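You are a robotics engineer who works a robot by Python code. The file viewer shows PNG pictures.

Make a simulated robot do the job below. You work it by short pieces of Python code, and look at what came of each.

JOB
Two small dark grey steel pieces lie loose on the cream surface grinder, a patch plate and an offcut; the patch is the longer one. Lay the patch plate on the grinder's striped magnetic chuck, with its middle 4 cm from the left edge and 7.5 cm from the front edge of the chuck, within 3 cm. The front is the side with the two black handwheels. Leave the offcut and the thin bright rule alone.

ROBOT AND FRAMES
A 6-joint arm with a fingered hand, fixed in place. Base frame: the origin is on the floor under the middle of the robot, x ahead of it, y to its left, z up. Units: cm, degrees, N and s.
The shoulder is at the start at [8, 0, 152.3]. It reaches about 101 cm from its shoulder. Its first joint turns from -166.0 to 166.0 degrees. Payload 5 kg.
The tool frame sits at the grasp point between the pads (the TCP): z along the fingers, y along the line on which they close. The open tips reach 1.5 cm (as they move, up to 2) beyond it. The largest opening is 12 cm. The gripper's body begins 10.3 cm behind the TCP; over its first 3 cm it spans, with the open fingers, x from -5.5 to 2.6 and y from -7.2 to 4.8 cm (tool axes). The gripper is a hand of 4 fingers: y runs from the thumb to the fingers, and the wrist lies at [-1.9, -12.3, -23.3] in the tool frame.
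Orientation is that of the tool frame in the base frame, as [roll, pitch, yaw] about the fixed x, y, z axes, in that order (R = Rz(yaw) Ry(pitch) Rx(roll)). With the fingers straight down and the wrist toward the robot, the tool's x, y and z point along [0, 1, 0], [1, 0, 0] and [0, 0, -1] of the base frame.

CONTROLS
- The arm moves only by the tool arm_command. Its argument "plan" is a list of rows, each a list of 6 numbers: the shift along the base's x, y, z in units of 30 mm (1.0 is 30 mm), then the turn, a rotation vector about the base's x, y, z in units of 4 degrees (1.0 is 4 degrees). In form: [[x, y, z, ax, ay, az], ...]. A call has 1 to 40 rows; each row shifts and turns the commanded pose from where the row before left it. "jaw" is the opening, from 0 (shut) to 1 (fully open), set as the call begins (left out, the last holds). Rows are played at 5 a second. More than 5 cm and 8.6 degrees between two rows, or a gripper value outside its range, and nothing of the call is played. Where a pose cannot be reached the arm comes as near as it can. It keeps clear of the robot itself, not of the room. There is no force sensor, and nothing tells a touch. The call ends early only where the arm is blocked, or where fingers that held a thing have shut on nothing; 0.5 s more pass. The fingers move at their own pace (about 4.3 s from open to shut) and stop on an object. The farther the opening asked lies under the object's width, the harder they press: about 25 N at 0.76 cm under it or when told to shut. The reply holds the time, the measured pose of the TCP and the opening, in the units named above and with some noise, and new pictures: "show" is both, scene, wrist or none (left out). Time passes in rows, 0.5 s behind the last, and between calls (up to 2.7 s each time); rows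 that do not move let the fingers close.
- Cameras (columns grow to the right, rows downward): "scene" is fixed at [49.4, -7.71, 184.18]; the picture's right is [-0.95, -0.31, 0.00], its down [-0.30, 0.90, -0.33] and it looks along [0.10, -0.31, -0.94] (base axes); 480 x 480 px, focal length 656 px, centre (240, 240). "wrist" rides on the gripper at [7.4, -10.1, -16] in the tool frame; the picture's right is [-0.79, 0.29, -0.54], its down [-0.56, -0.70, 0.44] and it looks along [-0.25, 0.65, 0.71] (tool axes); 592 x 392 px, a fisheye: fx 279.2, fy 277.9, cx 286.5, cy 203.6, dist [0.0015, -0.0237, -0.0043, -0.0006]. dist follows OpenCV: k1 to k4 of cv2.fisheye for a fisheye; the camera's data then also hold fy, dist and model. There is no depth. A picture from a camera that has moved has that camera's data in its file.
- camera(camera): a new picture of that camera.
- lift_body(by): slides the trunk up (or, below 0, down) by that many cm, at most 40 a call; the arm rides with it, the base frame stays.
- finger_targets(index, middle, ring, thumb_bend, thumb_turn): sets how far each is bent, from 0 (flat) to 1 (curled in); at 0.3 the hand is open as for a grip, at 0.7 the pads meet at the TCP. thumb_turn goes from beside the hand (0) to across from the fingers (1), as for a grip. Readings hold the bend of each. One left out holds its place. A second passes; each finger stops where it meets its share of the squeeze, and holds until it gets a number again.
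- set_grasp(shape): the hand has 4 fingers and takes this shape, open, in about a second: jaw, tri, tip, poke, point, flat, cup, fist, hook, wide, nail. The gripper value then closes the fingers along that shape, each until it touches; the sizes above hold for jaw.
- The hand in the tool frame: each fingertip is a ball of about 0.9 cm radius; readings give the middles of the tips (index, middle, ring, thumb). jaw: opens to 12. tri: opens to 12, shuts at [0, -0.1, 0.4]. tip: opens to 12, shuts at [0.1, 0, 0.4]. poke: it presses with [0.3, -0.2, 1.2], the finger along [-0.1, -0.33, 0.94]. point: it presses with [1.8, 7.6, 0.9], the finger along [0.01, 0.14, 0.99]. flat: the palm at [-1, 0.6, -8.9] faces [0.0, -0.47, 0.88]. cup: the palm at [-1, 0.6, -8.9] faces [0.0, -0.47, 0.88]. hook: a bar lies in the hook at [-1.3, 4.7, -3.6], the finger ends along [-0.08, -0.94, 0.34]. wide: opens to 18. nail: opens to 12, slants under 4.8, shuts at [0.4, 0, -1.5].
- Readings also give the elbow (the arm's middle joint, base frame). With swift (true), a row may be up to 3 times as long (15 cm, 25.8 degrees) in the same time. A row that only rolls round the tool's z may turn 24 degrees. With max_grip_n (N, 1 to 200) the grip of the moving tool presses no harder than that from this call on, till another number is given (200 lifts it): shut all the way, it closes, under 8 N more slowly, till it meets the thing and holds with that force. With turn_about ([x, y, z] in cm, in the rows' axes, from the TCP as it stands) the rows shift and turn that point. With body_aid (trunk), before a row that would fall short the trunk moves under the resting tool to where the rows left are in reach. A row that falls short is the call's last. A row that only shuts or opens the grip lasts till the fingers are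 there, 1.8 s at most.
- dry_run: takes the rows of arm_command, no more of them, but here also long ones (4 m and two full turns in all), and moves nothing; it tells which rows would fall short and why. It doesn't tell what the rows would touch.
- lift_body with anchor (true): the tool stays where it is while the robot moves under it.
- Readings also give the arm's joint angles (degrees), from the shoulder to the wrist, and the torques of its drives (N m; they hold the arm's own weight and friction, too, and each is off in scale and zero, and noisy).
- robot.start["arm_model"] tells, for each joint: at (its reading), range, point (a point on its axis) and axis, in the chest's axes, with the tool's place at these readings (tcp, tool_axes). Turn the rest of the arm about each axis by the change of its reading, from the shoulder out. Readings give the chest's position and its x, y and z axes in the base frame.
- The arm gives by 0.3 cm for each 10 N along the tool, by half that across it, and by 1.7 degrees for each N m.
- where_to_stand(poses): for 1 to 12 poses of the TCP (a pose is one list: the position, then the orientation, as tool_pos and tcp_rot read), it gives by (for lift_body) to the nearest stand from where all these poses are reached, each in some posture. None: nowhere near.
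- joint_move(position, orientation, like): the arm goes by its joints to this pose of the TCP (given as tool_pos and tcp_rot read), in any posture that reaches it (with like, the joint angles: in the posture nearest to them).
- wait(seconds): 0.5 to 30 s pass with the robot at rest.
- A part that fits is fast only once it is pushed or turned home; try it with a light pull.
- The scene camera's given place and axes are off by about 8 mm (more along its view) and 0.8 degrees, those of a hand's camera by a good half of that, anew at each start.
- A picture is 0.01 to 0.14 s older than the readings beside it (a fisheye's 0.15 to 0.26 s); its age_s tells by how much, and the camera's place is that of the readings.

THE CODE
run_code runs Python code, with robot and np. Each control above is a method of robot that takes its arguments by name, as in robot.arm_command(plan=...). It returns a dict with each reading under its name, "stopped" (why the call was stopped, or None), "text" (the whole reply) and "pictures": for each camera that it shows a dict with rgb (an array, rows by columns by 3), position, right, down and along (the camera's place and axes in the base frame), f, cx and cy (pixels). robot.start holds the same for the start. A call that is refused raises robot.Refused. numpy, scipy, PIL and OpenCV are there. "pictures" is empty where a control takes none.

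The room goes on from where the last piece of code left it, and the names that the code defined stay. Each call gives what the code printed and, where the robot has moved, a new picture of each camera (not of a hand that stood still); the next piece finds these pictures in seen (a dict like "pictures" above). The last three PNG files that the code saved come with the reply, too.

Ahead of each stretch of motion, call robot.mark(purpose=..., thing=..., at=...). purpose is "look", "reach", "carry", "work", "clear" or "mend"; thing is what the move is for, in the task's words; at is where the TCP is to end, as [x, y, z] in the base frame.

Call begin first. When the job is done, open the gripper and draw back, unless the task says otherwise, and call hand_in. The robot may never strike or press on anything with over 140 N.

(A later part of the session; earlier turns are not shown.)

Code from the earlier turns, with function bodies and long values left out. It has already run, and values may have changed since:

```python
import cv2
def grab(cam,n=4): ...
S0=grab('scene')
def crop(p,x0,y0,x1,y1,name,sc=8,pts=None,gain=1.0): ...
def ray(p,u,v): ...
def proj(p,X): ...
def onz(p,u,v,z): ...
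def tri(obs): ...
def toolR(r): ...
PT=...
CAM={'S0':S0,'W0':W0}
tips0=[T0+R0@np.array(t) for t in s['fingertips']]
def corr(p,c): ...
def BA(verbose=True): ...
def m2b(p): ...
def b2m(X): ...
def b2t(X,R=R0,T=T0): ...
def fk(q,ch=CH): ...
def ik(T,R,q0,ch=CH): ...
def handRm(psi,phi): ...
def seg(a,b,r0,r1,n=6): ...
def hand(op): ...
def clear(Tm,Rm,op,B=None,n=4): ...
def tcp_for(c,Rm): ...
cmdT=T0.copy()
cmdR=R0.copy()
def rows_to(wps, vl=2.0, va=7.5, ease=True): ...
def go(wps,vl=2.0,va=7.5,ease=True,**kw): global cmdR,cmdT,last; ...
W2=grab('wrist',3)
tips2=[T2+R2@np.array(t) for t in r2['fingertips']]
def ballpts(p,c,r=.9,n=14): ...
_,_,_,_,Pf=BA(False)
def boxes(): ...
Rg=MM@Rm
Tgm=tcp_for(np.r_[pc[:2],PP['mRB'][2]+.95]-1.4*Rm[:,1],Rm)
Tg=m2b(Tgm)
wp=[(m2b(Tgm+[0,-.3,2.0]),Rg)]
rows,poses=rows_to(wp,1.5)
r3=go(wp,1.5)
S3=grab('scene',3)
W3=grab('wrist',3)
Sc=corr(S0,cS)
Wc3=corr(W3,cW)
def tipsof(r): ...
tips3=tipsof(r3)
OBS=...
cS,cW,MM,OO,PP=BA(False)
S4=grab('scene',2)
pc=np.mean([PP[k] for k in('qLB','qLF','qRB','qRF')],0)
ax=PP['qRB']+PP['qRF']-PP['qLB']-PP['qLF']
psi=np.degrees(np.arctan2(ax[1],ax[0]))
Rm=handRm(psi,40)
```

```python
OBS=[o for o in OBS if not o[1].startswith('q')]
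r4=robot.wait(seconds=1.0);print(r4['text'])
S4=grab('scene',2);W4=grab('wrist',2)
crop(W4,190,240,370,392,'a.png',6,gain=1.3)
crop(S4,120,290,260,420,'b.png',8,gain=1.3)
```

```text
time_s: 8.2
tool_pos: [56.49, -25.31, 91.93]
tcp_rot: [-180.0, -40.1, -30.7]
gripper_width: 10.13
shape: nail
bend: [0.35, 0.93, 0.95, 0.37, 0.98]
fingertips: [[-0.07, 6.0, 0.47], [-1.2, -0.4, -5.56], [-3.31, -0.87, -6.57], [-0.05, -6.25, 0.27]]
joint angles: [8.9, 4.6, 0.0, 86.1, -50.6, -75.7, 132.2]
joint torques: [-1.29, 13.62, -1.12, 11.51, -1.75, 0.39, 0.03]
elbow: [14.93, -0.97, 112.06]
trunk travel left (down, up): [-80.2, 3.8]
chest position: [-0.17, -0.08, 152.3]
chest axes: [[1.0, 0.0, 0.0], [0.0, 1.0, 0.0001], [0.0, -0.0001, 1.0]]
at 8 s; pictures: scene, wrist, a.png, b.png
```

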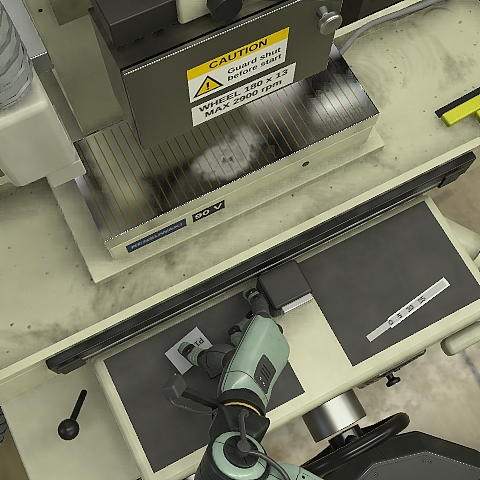

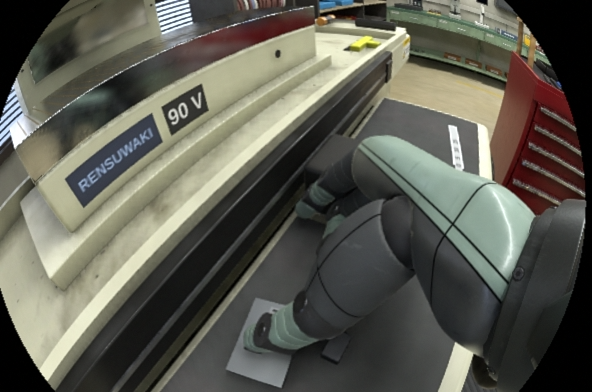

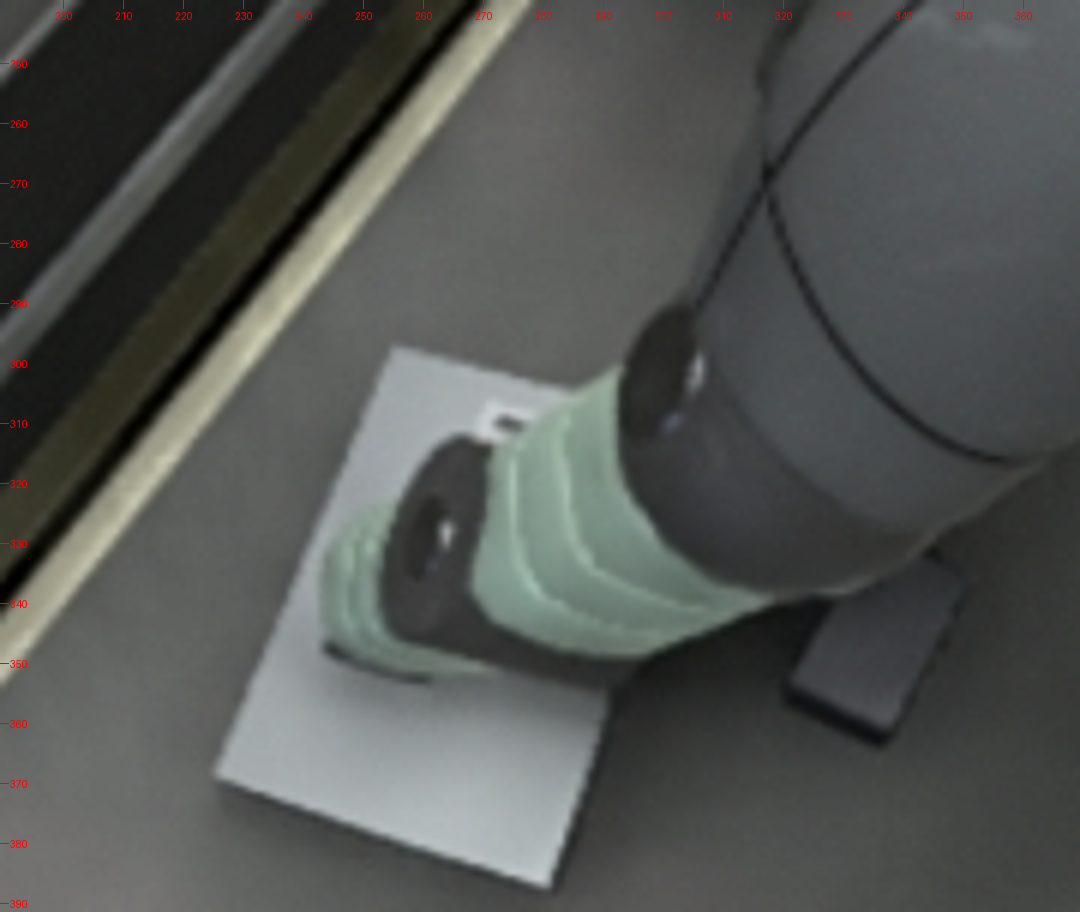

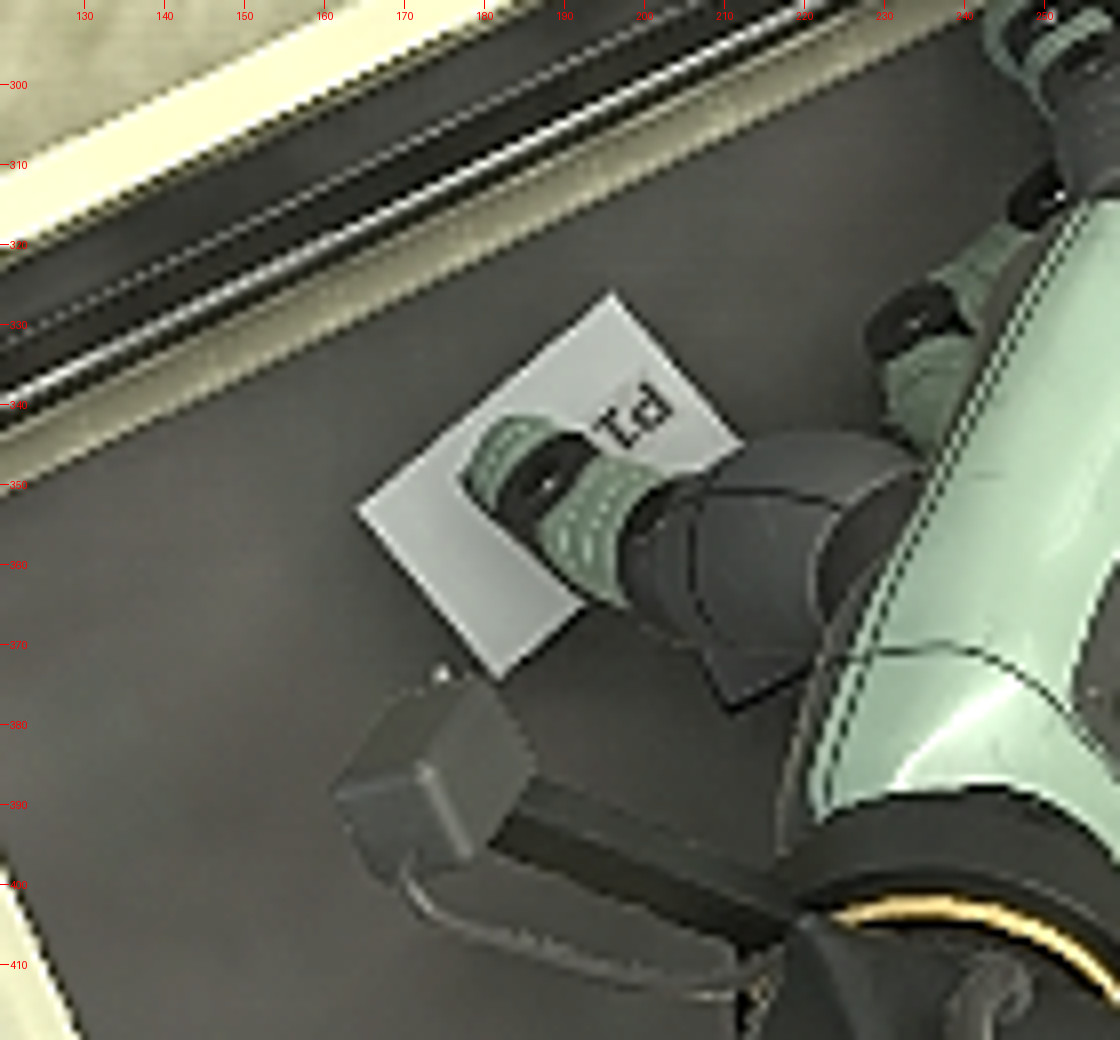

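```python
def track(A,B,uv):
    a=cv2.cvtColor(A['rgb'],cv2.COLOR_RGB2GRAY);b=cv2.cvtColor(B['rgb'],cv2.COLOR_RGB2GRAY)
    p,st,e=cv2.calcOpticalFlowPyrLK(a,b,np.float32([[uv]]),None,winSize=(11,11),maxLevel=1);return tuple(p[0,0])
CAM['W4']=W4
OBS=[(('W4',k,track(W3,W4,uv)) if c=='W3' else (c,k,uv)) for c,k,uv in OBS]
OBS+=[('W4',k,uv) for k,uv in {'qRB':(255,296.8),'qLB':(224.8,368.7),'qLF':(281.2,387.8)}.items()]
OBS+=[('S0',k,uv) for k,uv in {'qRB':(196,325.7),'qLB':(163.9,353.1),'qLF':(181.8,374.5),'qRF':(212.9,345)}.items()]
cS,cW,MM,OO,PP=BA(False)
for k in ['mRB','pLB','qLB','qLF','qRB','qRF','oLB','oLF','oRB','oRF','chBR']: print(k,PP[k],m2b(PP[k]))
pc=(PP['qRB']+PP['qLF'])/2;ax=PP['qRB']-PP['qLB'];psi=np.degrees(np.arctan2(ax[1],ax[0]));print(pc,psi,np.linalg.norm(ax))
Sc=corr(S0,cS);Wc4=corr(W4,cW)
R4=toolR(r4['tcp_rot']);T4=np.array(r4['tool_pos'])
for n,a,b in [('mid PIP side',(252,314),(336,207.5)),('mid DIP side',(234,329.7),(322,247))]:
    X,e=tri([(Sc,a),(Wc4,b)]);print(n,b2t(X,R4,T4),np.array(e))
crop(W4,200,160,380,392,'a.png',5,pts=[proj(Wc4,m2b(p)) for k,p in PP.items() if k[0] in 'qomb']+[proj(Wc4,m2b([u,PP['mRB'][1],PP['mRB'][2]])) for u in range(-4,16,2)],gain=1.5)
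```

```text
cams [ 0.21  0.16 -2.   -0.38  0.93  0.04  0.04  0.2  -0.63  0.56 -0.41 -0.35] frame [  72.72  -27.69 -134.76] [0.08 0.09 0.2 ] rms 0.2812223239082865
res W2 mRF [-0.23 -1.16]
res W2 chFR [-0.93 -1.13]
mRB [ 16.12 -10.18  88.91] [ 54.15 -31.97  88.91]
pLB [  7.59 -11.14  90.06] [ 59.46 -25.24  90.06]
qLB [  0.5  -13.62  90.4 ] [ 62.69 -18.46  90.4 ]
qLF [  1.46 -17.56  90.4 ] [ 59.22 -16.37  90.4 ]
qRB [  6.36 -12.16  90.4 ] [ 59.6  -23.65  90.4 ]
qRF [  7.31 -15.83  90.4 ] [ 56.33 -21.74  90.4 ]
oLB [  4.95 -18.53  90.09] [ 56.08 -18.16  90.09]
oLF [  4.97 -19.84  90.09] [ 55.13 -17.25  90.09]
oRB [  6.92 -18.56  90.09] [ 54.67 -19.54  90.09]
oRF [  6.98 -19.76  90.09] [ 53.77 -18.73  90.09]
chBR [ 41.46  14.98 105.89] [ 54.15 -67.68 105.89]
[  3.91 -14.86  90.4 ] 13.996403043448257 6.037286479755036
mid PIP side [-0.59  3.68 -3.72] [0.01 0.01]
mid DIP side [-0.83  0.36 -3.11] [0.14 0.14]
at 8 s; pictures: a.png
```

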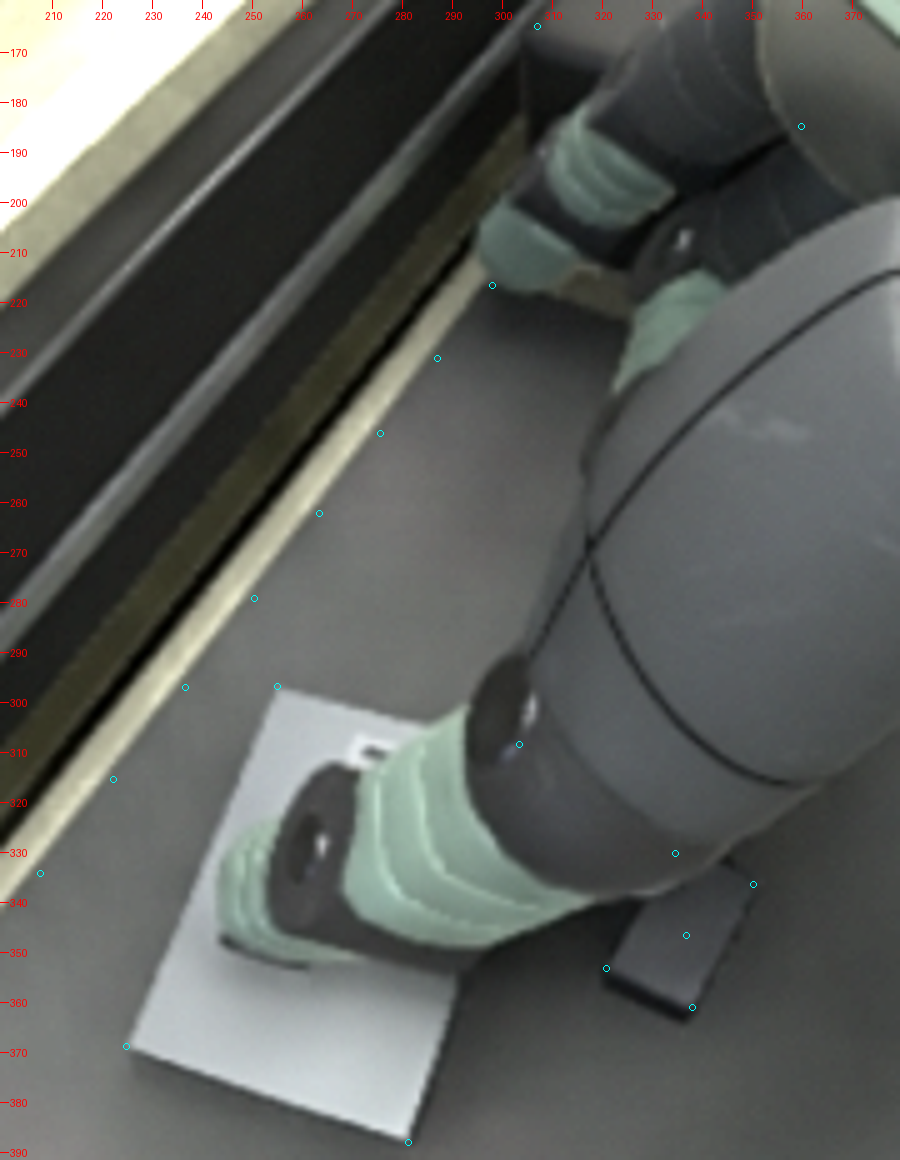

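```python
_h=hand
def hand(op):
    H=_h(op);H['cam']=np.array([[7.7,-10.9,-17.0,2.3]])
    H['curl']=np.array(seg([-1.3,3.2,-9],[-1.5,3.4,-3.9],1.3,1.15)+seg([-1.5,3.4,-3.9],[-1.4,.4,-3.6],1.15,1.05)+seg([-3.8,2.7,-8.8],[-3.6,2.8,-4.3],1.3,1.15)+seg([-3.6,2.8,-4.3],[-3.4,0,-4.4],1.15,1.05))
    return H
_b=boxes
def boxes():
    B=_b();B['off']=([4.9,-19.9,88],[7.05,-18.5,90.1]);B['mat']=([-9,-29.5,70],[50,-8,PP['mRB'][2]]);return B
pc=np.mean([b2m(onz(Sc,*uv,90.15)) for uv in [(196,325.7),(163.9,353.1),(181.8,374.5),(213.9,346.5)]],0)
pc2=np.mean([b2m(onz(Wc4,*uv,90.15)) for uv in [(255,296.8),(281.2,387.8)]],0);print(pc,pc2)
Bup={k:v for k,v in boxes().items() if k in('guard','noz','hood')}
for phi in (32,35,38):
    Rm=handRm(14,phi);print(phi,clear(tcp_for([*pc[:2],89.88],Rm),Rm,8,n=4))
    for ut,wt in ((4,7.5),(3.5,7),(3.5,6.5)):
        print('  ',ut,wt,max([(clear(tcp_for([ut,wt,105.89+.95],handRm(ps,phi)),handRm(ps,phi),6,Bup,3),ps) for ps in range(10,60,2)]))
```

```text
[  3.91 -14.83  90.15] [  3.96 -14.78  90.15]
32 [(0.8, 'curl', 'off'), (0.8, 'idx', 'mat'), (1.1, 'thumb', 'mat'), (1.9, 'curl', 'mat')]
   4 7.5 ([(0.54, 'palm', 'guard'), (0.79, 'cam', 'hood'), (1.31, 'thumb', 'noz')], 24)
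   3.5 7 ([(0.81, 'palm', 'guard'), (0.98, 'cam', 'hood'), (1.49, 'thumb', 'noz')], 22)
   3.5 6.5 ([(0.86, 'palm', 'guard'), (1.16, 'cam', 'hood'), (1.77, 'idx', 'guard')], 20)
35 [(0.52, 'curl', 'off'), (0.78, 'idx', 'mat'), (1.06, 'thumb', 'mat'), (1.61, 'curl', 'mat')]
   4 7.5 ([(0.79, 'palm', 'guard'), (1.08, 'cam', 'hood'), (1.61, 'thumb', 'noz')], 20)
   3.5 7 ([(1.06, 'palm', 'guard'), (1.26, 'cam', 'hood'), (1.85, 'thumb', 'noz')], 18)
   3.5 6.5 ([(1.2, 'palm', 'guard'), (1.44, 'cam', 'hood'), (1.98, 'idx', 'guard')], 16)
38 [(0.24, 'curl', 'off'), (0.76, 'idx', 'mat'), (1.02, 'thumb', 'mat'), (1.31, 'curl', 'mat')]
   4 7.5 ([(1.15, 'palm', 'guard'), (1.37, 'cam', 'hood'), (1.93, 'thumb', 'noz')], 16)
   3.5 7 ([(1.46, 'palm', 'guard'), (1.54, 'cam', 'hood'), (2.2, 'idx', 'guard')], 14)
   3.5 6.5 ([(1.72, 'cam', 'hood'), (1.74, 'palm', 'guard'), (2.32, 'idx', 'guard')], 12)
at 8 s; pictures: none, as the robot has not moved
```

```python
Rm=handRm(14.3,35);Rg=MM@Rm
Tgm=tcp_for([3.95,-14.8,89.9],Rm)+.1*Rm[:,1];Tg=m2b(Tgm)
wp=[(m2b([7,-14.1,92.7]),MM@handRm(14.3,37.5)),(m2b(Tgm+[.3,0,2.1]),Rg),(m2b(Tgm+[0,0,1.2]),Rg),(Tg,Rg)]
rows,poses=rows_to(wp,1.0);print(Tgm,min(clear(b2m(T),MM.T@R,9,n=1) for T,R in poses))
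robot.mark(purpose='reach',thing='patch plate',at=[float(v) for v in Tg])
r5=go(wp,1.0,jaw=0.68)
S5=grab('scene',2);W5=grab('wrist',2);Wc5=corr(W5,cW)
tips5=tipsof(r5);print([b2m(t) for t in tips5])
crop(W5,210,170,370,350,'a.png',6,pts=[proj(Wc5,m2b([*PP[k][:2],90.15])) for k in('qLB','qLF','qRB','qRF')],gain=1.3)
crop(S5,130,300,260,420,'b.png',8,pts=ballpts(Sc,tips5[0])+ballpts(Sc,tips5[3]),gain=1.3)
```

```text
[  4.1  -15.    90.23] [(0.55, 'curl', 'off')]
time_s: 10.7
tool_pos: [59.25, -19.93, 90.69]
tcp_rot: [179.9, -35.5, -30.4]
gripper_width: 8.12
shape: nail
bend: [0.42, 0.93, 0.95, 0.43, 0.99]
fingertips: [[0.11, 5.0, 0.44], [-1.2, -0.4, -5.56], [-3.3, -0.75, -6.48], [0.2, -5.02, 0.4]]
joint angles: [2.3, 9.7, 0.0, 79.5, -49.1, -82.4, 134.2]
joint torques: [-1.44, 9.2, -0.8, 6.3, 0.31, -0.12, -0.34]
elbow: [18.52, -0.34, 112.83]
joints allow a turn about the tool's z of: [60.0, -90.0]
trunk travel left (down, up): [-80.2, 3.8]
chest position: [-0.2, 0.07, 152.24]
chest axes: [[1.0, 0.0, 0.0012], [0.0, 1.0, -0.0004], [-0.0012, 0.0004, 1.0]]
stopped None err [0.07 0.12 0.46] [-0.32 -0.39  0.  ]
[array([  8.73, -13.46,  90.4 ]), array([  4.62, -19.21,  94.52]), array([  4.83, -21.47,  94.05]), array([ -0.99, -15.89,  90.47])]
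at 11 s; pictures: scene, wrist, a.png, b.png
```

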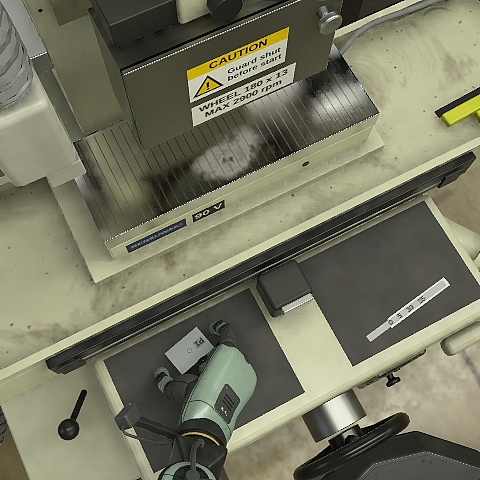

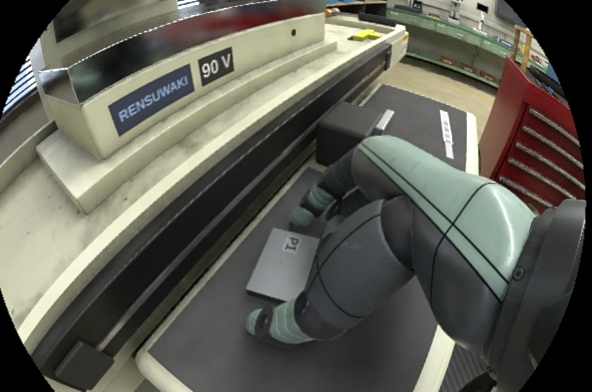

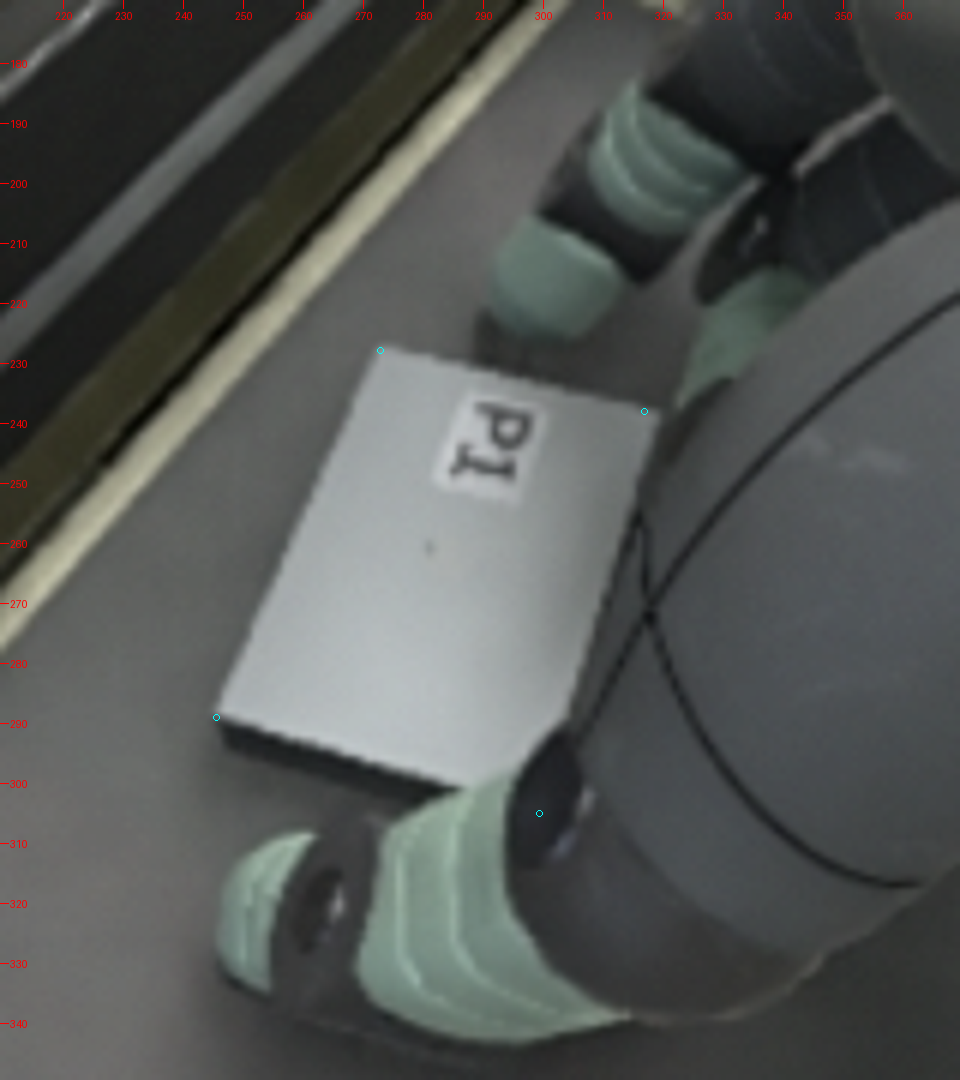

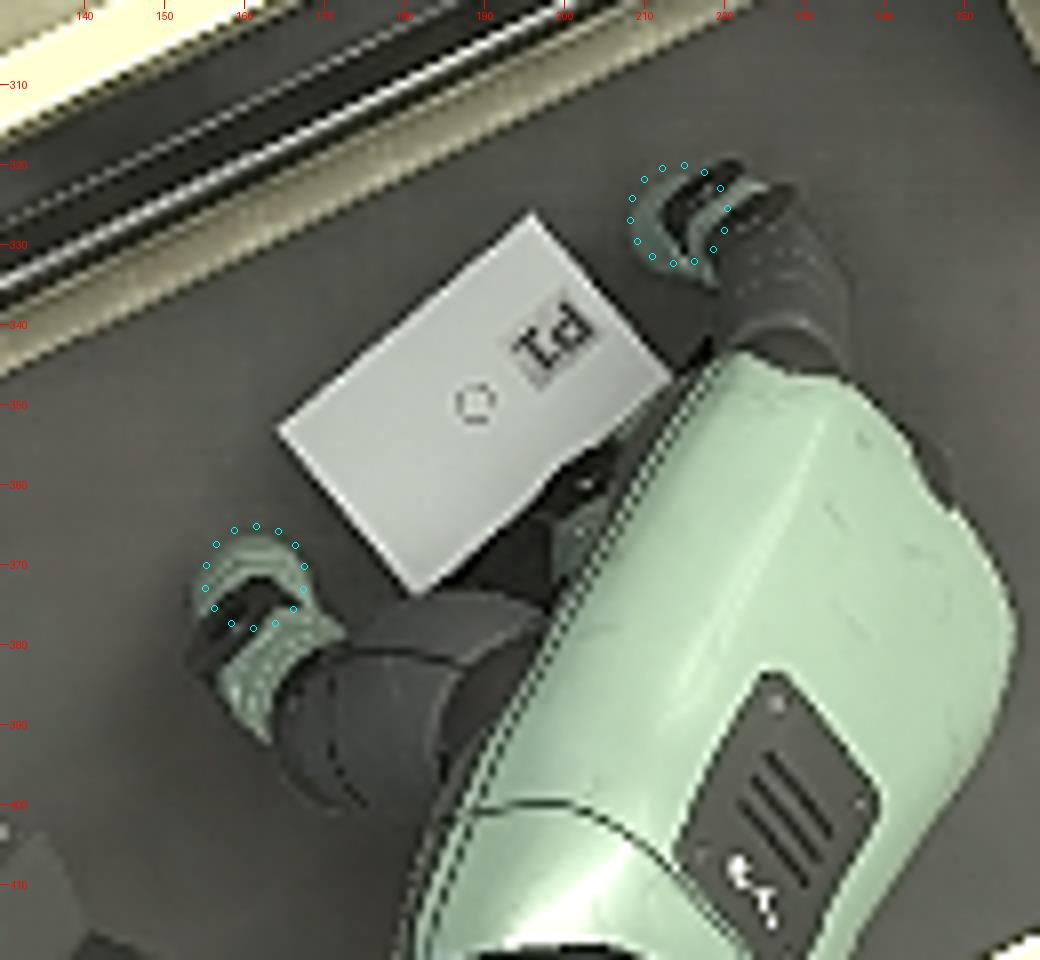

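```python
Tg=cmdT+[0,0,0.5]
robot.mark(purpose='reach',thing='patch plate',at=[float(v) for v in Tg])
r6=robot.arm_command(plan=[[0,0,0.5/3,0,0,0]]+[[0]*6]*5,jaw=0.42,max_grip_n=15);cmdT=Tg.copy();print(r6['text'],np.array(r6['tool_pos'])-cmdT)
S6=grab('scene',2);W6=grab('wrist',2);Wc6=corr(W6,cW)
tips6=tipsof(r6);print([b2m(t) for t in tips6])
crop(W6,210,170,370,350,'a.png',6,gain=1.3)
crop(S6,130,300,260,420,'b.png',8,gain=1.3)
```

```text
time_s: 12.0
tool_pos: [59.32, -20.15, 90.58]
tcp_rot: [180.0, -34.9, -30.5]
gripper_width: 5.07
shape: nail
bend: [0.61, 0.93, 0.95, 0.42, 1.0]
fingertips: [[0.27, 3.34, -1.29], [-1.2, -0.4, -5.56], [-3.3, -0.75, -6.48], [0.14, -3.45, -1.42]]
joint angles: [2.4, 9.8, 0.0, 79.5, -48.9, -82.6, 133.9]
joint torques: [-1.25, 15.33, -0.99, 11.0, -1.77, 0.16, 0.08]
elbow: [18.44, -0.52, 112.91]
joints allow a turn about the tool's z of: [60.0, -90.0]
trunk travel left (down, up): [-80.2, 3.8]
chest position: [0.05, -0.0, 152.3]
chest axes: [[1.0, 0.0, 0.0001], [0.0, 1.0, 0.0], [-0.0001, 0.0, 1.0]] [ 0.14 -0.1  -0.15]
[array([  7.44, -14.5 ,  91.79]), array([  4.72, -18.96,  94.45]), array([  4.93, -21.23,  94.01]), array([  0.91, -16.35,  91.82])]
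at 12 s; pictures: scene, wrist, a.png, b.png
```

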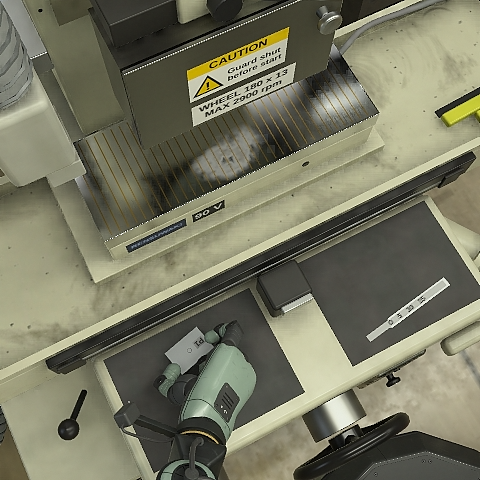

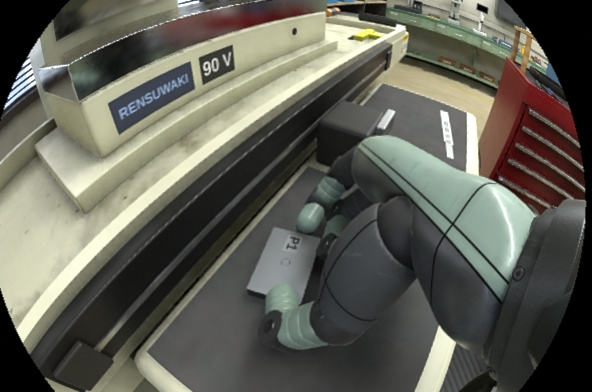

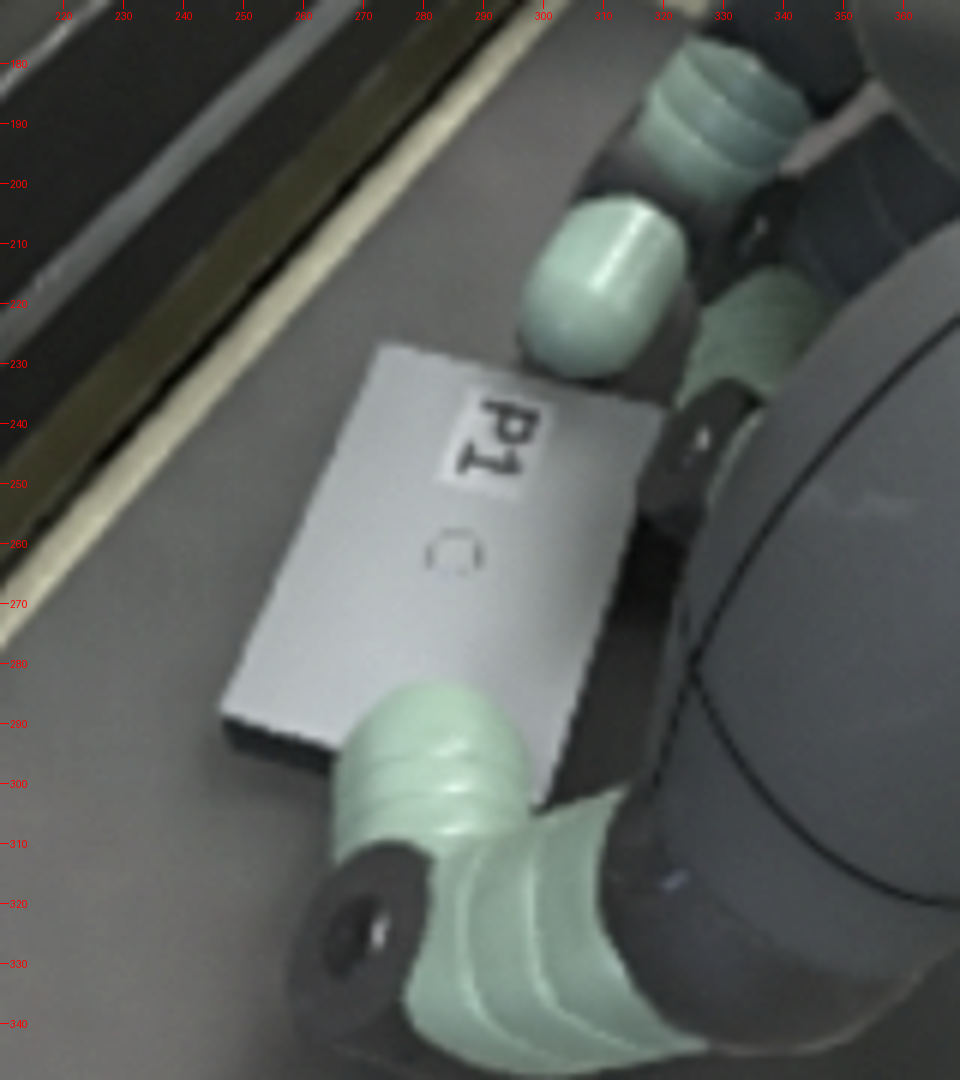

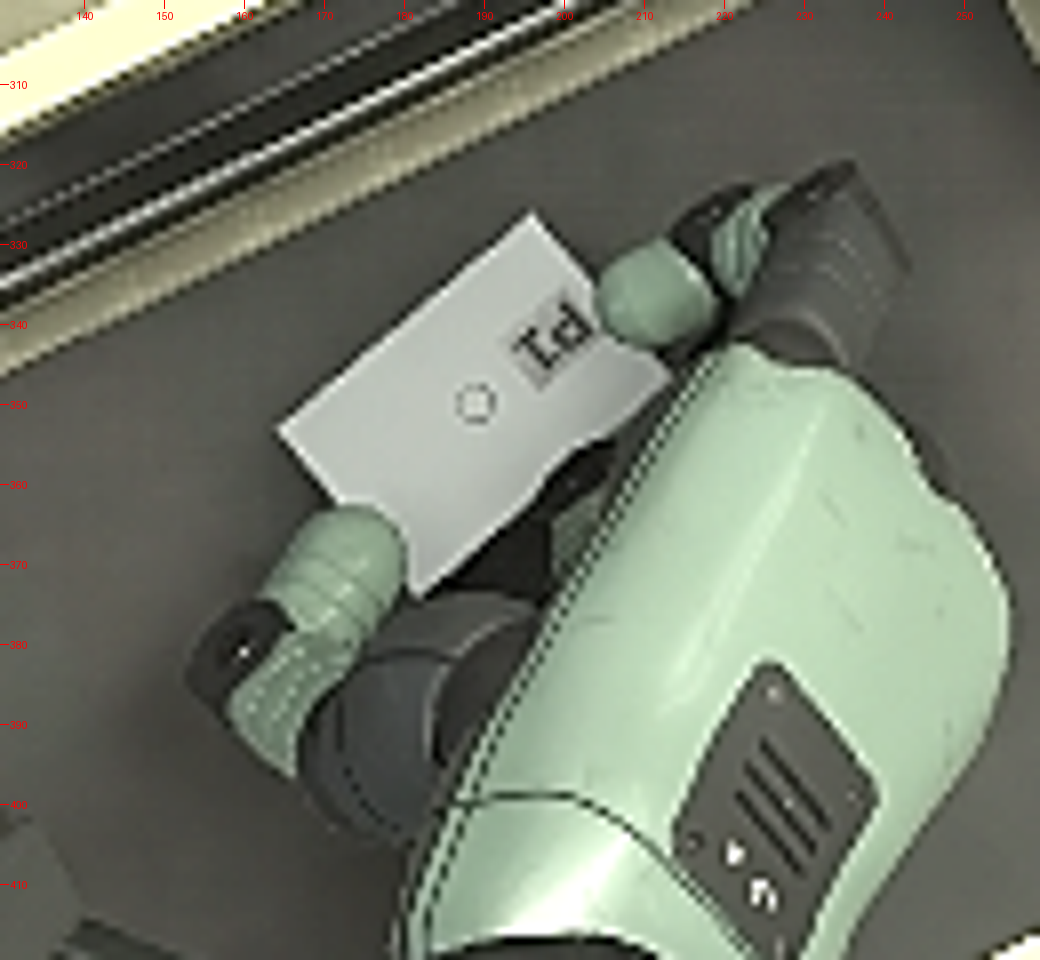

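```python
robot.mark(purpose='mend',thing='patch plate',at=[float(v) for v in cmdT])
r=robot.set_grasp(shape='tip');print(r['text']);print([b2m(t) for t in tipsof(r)])
S7=grab('scene',2);W7=grab('wrist',2)
crop(W7,210,170,370,380,'a.png',5,gain=1.3)
crop(S7,130,300,260,420,'b.png',8,gain=1.3)
```

```text
time_s: 12.9
tool_pos: [59.33, -20.15, 90.59]
tcp_rot: [180.0, -34.9, -30.5]
gripper_width: 10.77
shape: tip
bend: [0.32, 0.93, 0.95, 0.34, 0.98]
fingertips: [[-0.02, 6.71, 0.46], [-1.2, -0.4, -5.56], [-3.3, -0.75, -6.48], [0.17, -6.9, 0.37]]
joint angles: [2.4, 9.8, 0.0, 79.6, -48.9, -82.7, 133.8]
joint torques: [-1.18, 14.11, -1.22, 11.44, -1.71, 0.18, 0.08]
elbow: [18.95, -0.47, 112.69]
trunk travel left (down, up): [-80.2, 3.8]
chest position: [0.08, -0.01, 152.29]
chest axes: [[1.0, 0.0, -0.0002], [0.0, 1.0, 0.0001], [0.0002, -0.0001, 1.0]]
[array([ 10.51, -12.93,  90.2 ]), array([  4.71, -18.95,  94.46]), array([  4.92, -21.22,  94.02]), array([ -2.7 , -16.18,  90.38])]
at 13 s; pictures: scene, wrist, a.png, b.png
```

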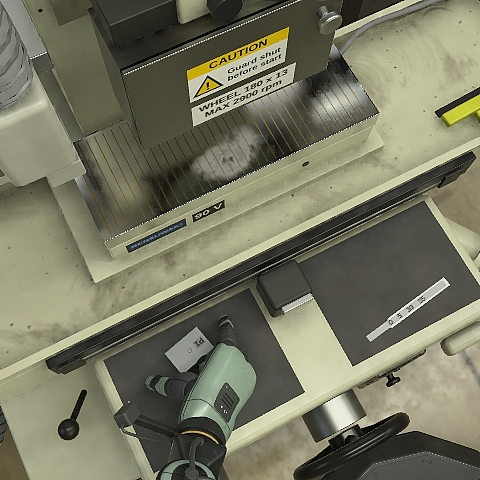

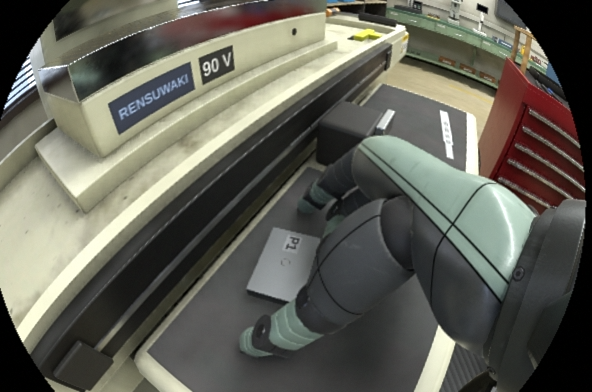

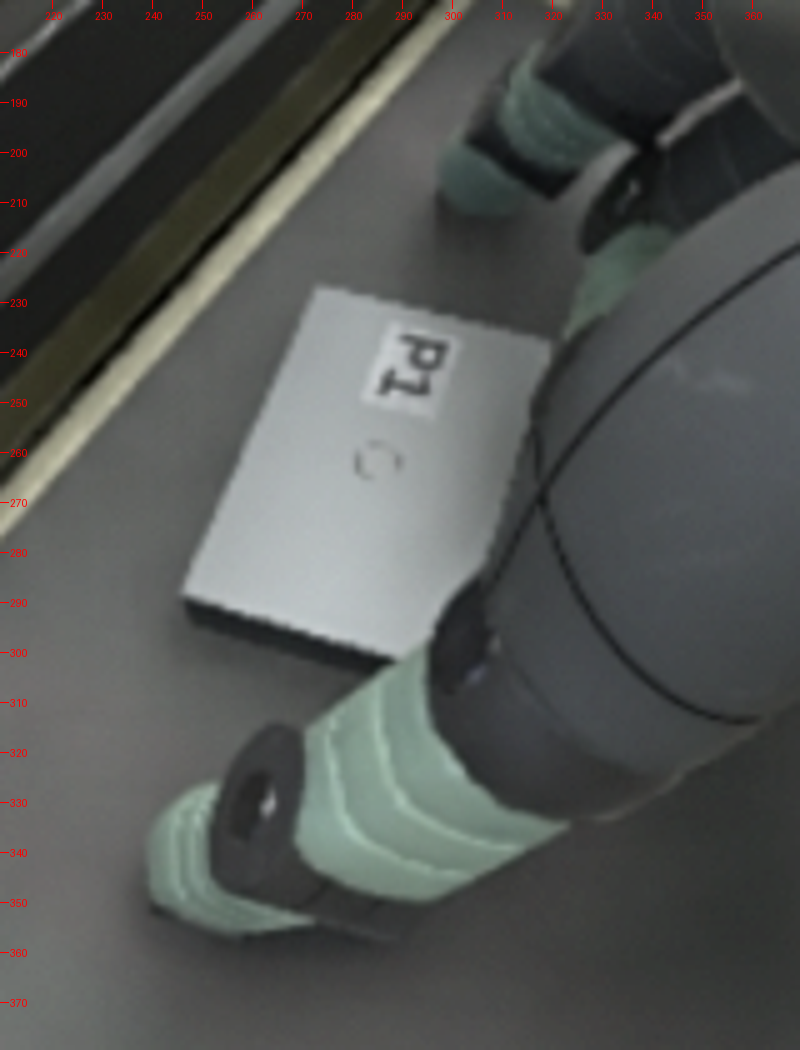

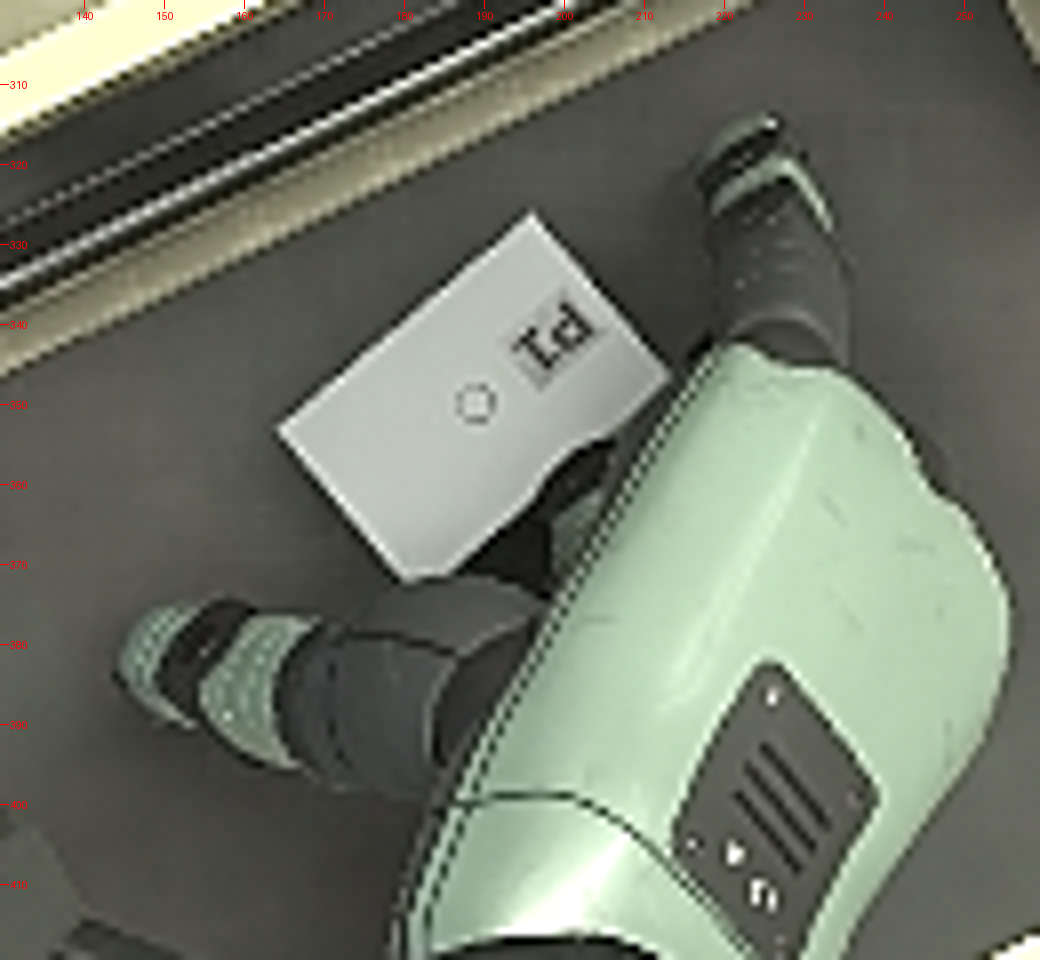

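```python
robot.mark(purpose='reach',thing='patch plate',at=[float(v) for v in cmdT])
r8=robot.arm_command(plan=[[0]*6]*4,jaw=0.38,max_grip_n=15);print(r8['text'],np.array(r8['tool_pos'])-cmdT)
S8=grab('scene',2);W8=grab('wrist',2)
print([b2m(t) for t in tipsof(r8)])
crop(W8,210,170,370,350,'a.png',6,gain=1.3)
crop(S8,130,300,260,420,'b.png',8,gain=1.3)
```

```text
time_s: 15.5
tool_pos: [59.32, -20.08, 90.83]
tcp_rot: [-180.0, -35.2, -30.6]
gripper_width: 5.46
shape: tip
bend: [0.51, 1.0, 1.0, 0.52, 1.0]
fingertips: [[0.11, 3.71, 0.42], [-1.11, -0.38, -6.77], [-3.33, -0.73, -7.56], [0.09, -3.57, 0.27]]
joint angles: [2.4, 9.7, 0.0, 79.8, -48.9, -82.7, 133.7]
joint torques: [-1.19, 13.31, -1.09, 9.85, -1.2, 0.03, -0.04]
elbow: [18.95, -0.47, 112.69]
joints allow a turn about the tool's z of: [60.0, -90.0]
trunk travel left (down, up): [-80.2, 3.8]
chest position: [0.03, 0.01, 152.3]
chest axes: [[1.0, 0.0, 0.0002], [0.0, 1.0, 0.0], [-0.0002, 0.0, 1.0]] [ 0.14 -0.03  0.1 ]
[array([  7.54, -13.65,  90.55]), array([  4.84, -19.63,  95.72]), array([  5.05, -21.92,  95.09]), array([  0.51, -15.53,  90.66])]
at 16 s; pictures: scene, wrist, a.png, b.png
```

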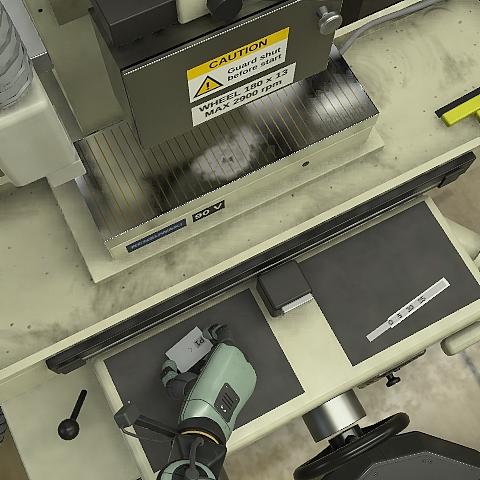

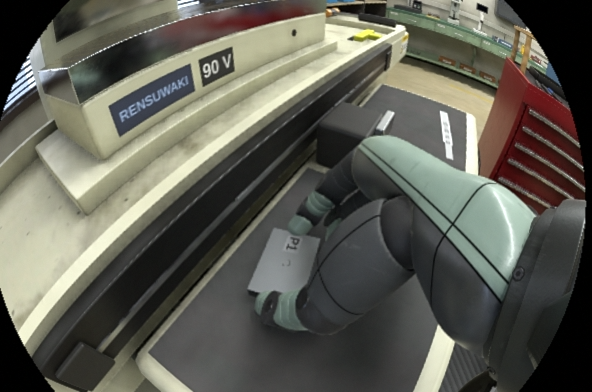

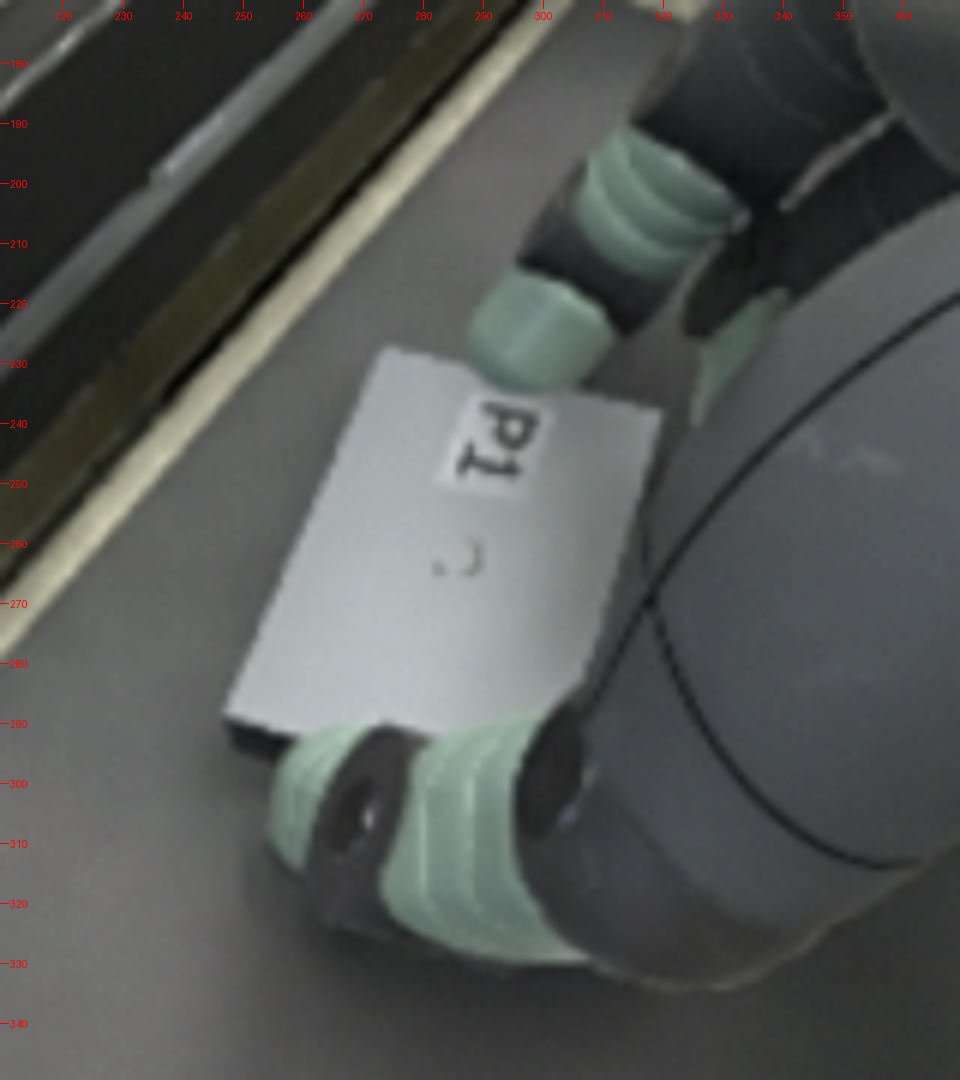

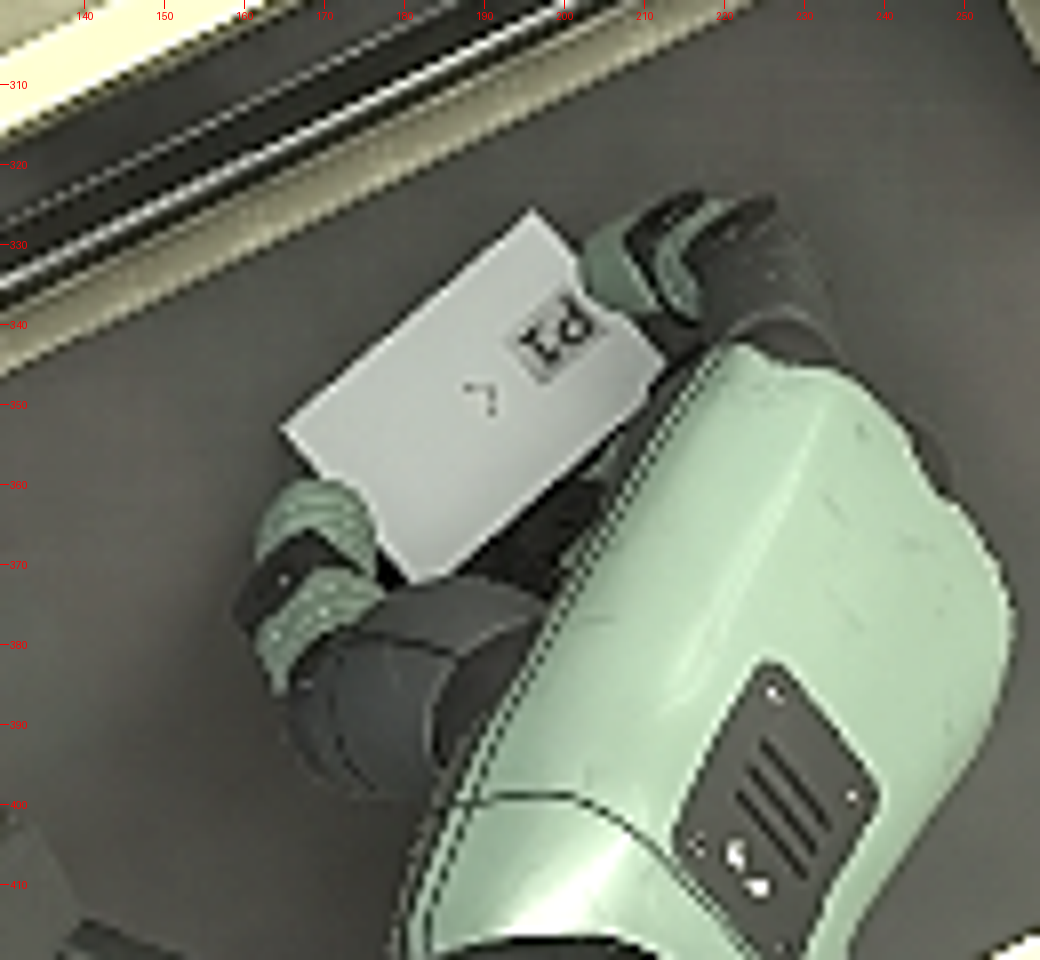

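```python
tf=np.array([-1.2,14.7,-1.1,11.2,-1.74,.17,.08])
def jac(q,X):
    T,R,_=fk(q);J=[]
    for i in [0,1,3,4,5,6]:
        qq=np.array(q,float);qq[i]+=.01;T2,R2,_=fk(qq);J.append((T2+R2@X-T-R@X)/np.radians(.01)/100)
    return np.array(J)
sg=np.array([.3,.6,.35,.08,.05,.03])
for rr in (r5,r8):
    dt=(np.array(rr['joint torques'])-tf)[[0,1,3,4,5,6]]
    for n,X in dict(tips=[-.5,0,1.1],thumb=[-.5,-5,1.1],th3=[-.5,-2,1.1],index=[-.5,5,1.1],ring=[-4.2,1.5,-3.4]).items():
        J=jac(rr['joint angles'],np.array(X));f,res,_,_=np.linalg.lstsq(J/sg[:,None],-dt/sg,rcond=None);print(n,MM.T@f,res)
CAM['W7']=W7;CAM['W8']=W8
for Wx,uvs in ((W7,[(272.5,226.5),(245.5,288.7),(320,237.5)]),(W8,[(273.7,227),(246.3,288.3),(319.8,238)]),(W5,[(272.8,227),(245.3,288.7),(319.5,238)])):
    Wx=corr(Wx,cW)
    print([b2m(tri([(Wx,uv),(Sc,sv)])[0]) for uv,sv in zip(uvs,[(196,325.7),(163.9,353.1),(213.7,346.6)])])
Wx=corr(W7,cW);X=tri([(Wx,(245.5,288.7)),(Sc,(163.9,353.1))])[0]
print([(t,proj(Wx,X-[0,0,t])) for t in (.5,.8,1.,1.2)])
print(W7['rgb'][286:302,252:258,1])
```

```text
tips [ 0.62 -0.89 11.86] [2.43]
thumb [ 1.73 -2.32 12.82] [53.2]
th3 [ 1.01 -1.34 12.26] [5.26]
index [-0.22 -0.54 10.49] [113.9]
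ring [-0.47  1.17 11.26] [245.73]
tips [ 0.   -0.07  3.12] [0.38]
thumb [ 0.27 -0.43  3.35] [4.16]
th3 [ 0.1  -0.18  3.22] [0.46]
index [-0.2  -0.    2.77] [9.73]
ring [-0.29  0.5   2.92] [18.36]
[array([  6.34, -12.09,  90.39]), array([  0.45, -13.64,  90.55]), array([  7.3 , -16.02,  90.44])]
[array([  6.36, -12.09,  90.33]), array([  0.44, -13.62,  90.54]), array([  7.3 , -15.99,  90.32])]
[array([  6.38, -12.13,  90.24]), array([  0.47, -13.63,  90.3 ]), array([  7.31, -16.06,  90.29])]
[(0.5, array([246.91, 291.78])), (0.8, array([247.44, 293.52])), (1.0, array([247.79, 294.66])), (1.2, array([248.13, 295.78]))]
[[140 140 140 140 142 142]
 [140 142 140 142 142 143]
 [144 143 142 144 142 143]
 [142 144 144 146 146 146]
 [110 119 131 144 148 148]
 [ 44  57  87 123 138 145]
 [ 24  26  38  55  64  79]
 [ 28  27  27  26  26  35]
 [ 28  27  28  28  26  26]
 [ 36  30  29  30  29  29]
 [ 48  40  36  36  30  30]
 [ 56  54  52  49  42  37]
 [ 56  54  54  53  50  50]
 [ 56  56  54  54  56  56]
 [ 58  56  56  55  56  56]
 [ 59  58  58  56  56  57]]
at 16 s; pictures: none, as the robot has not moved
```

```python
robot.mark(purpose='carry',thing='patch plate',at=[float(v) for v in cmdT+[0,0,2.5]])
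r9=go([(cmdT+[0,0,2.5],cmdR)],0.8)
S9=grab('scene',2);W9=grab('wrist',2)
crop(W9,210,170,370,350,'a.png',6,gain=1.3,pts=[(273.7,227),(246.3,288.3),(319.8,238)])
crop(S9,130,300,260,420,'b.png',8,gain=1.3)
```

```text
time_s: 16.9
tool_pos: [59.2, -20.01, 93.17]
tcp_rot: [179.9, -35.0, -30.4]
gripper_width: 5.37
shape: tip
bend: [0.51, 1.0, 1.0, 0.53, 1.0]
fingertips: [[0.0, 3.72, 0.55], [-1.16, -0.26, -6.93], [-3.32, -0.52, -7.83], [0.09, -3.57, 0.27]]
joint angles: [2.4, 9.4, 0.0, 84.3, -48.5, -85.5, 130.5]
joint torques: [-1.11, 16.46, -1.29, 12.4, -2.13, 0.37, 0.1]
elbow: [18.81, -0.33, 112.81]
joints allow a turn about the tool's z of: [60.0, -80.0]
trunk travel left (down, up): [-80.2, 3.8]
chest position: [0.09, -0.01, 152.3]
chest axes: [[1.0, 0.0, -0.0002], [0.0, 1.0, 0.0001], [0.0002, -0.0001, 1.0]]
stopped None err [ 0.02  0.04 -0.06] [-0.07  0.04  0.  ]
at 17 s; pictures: scene, wrist, a.png, b.png
```

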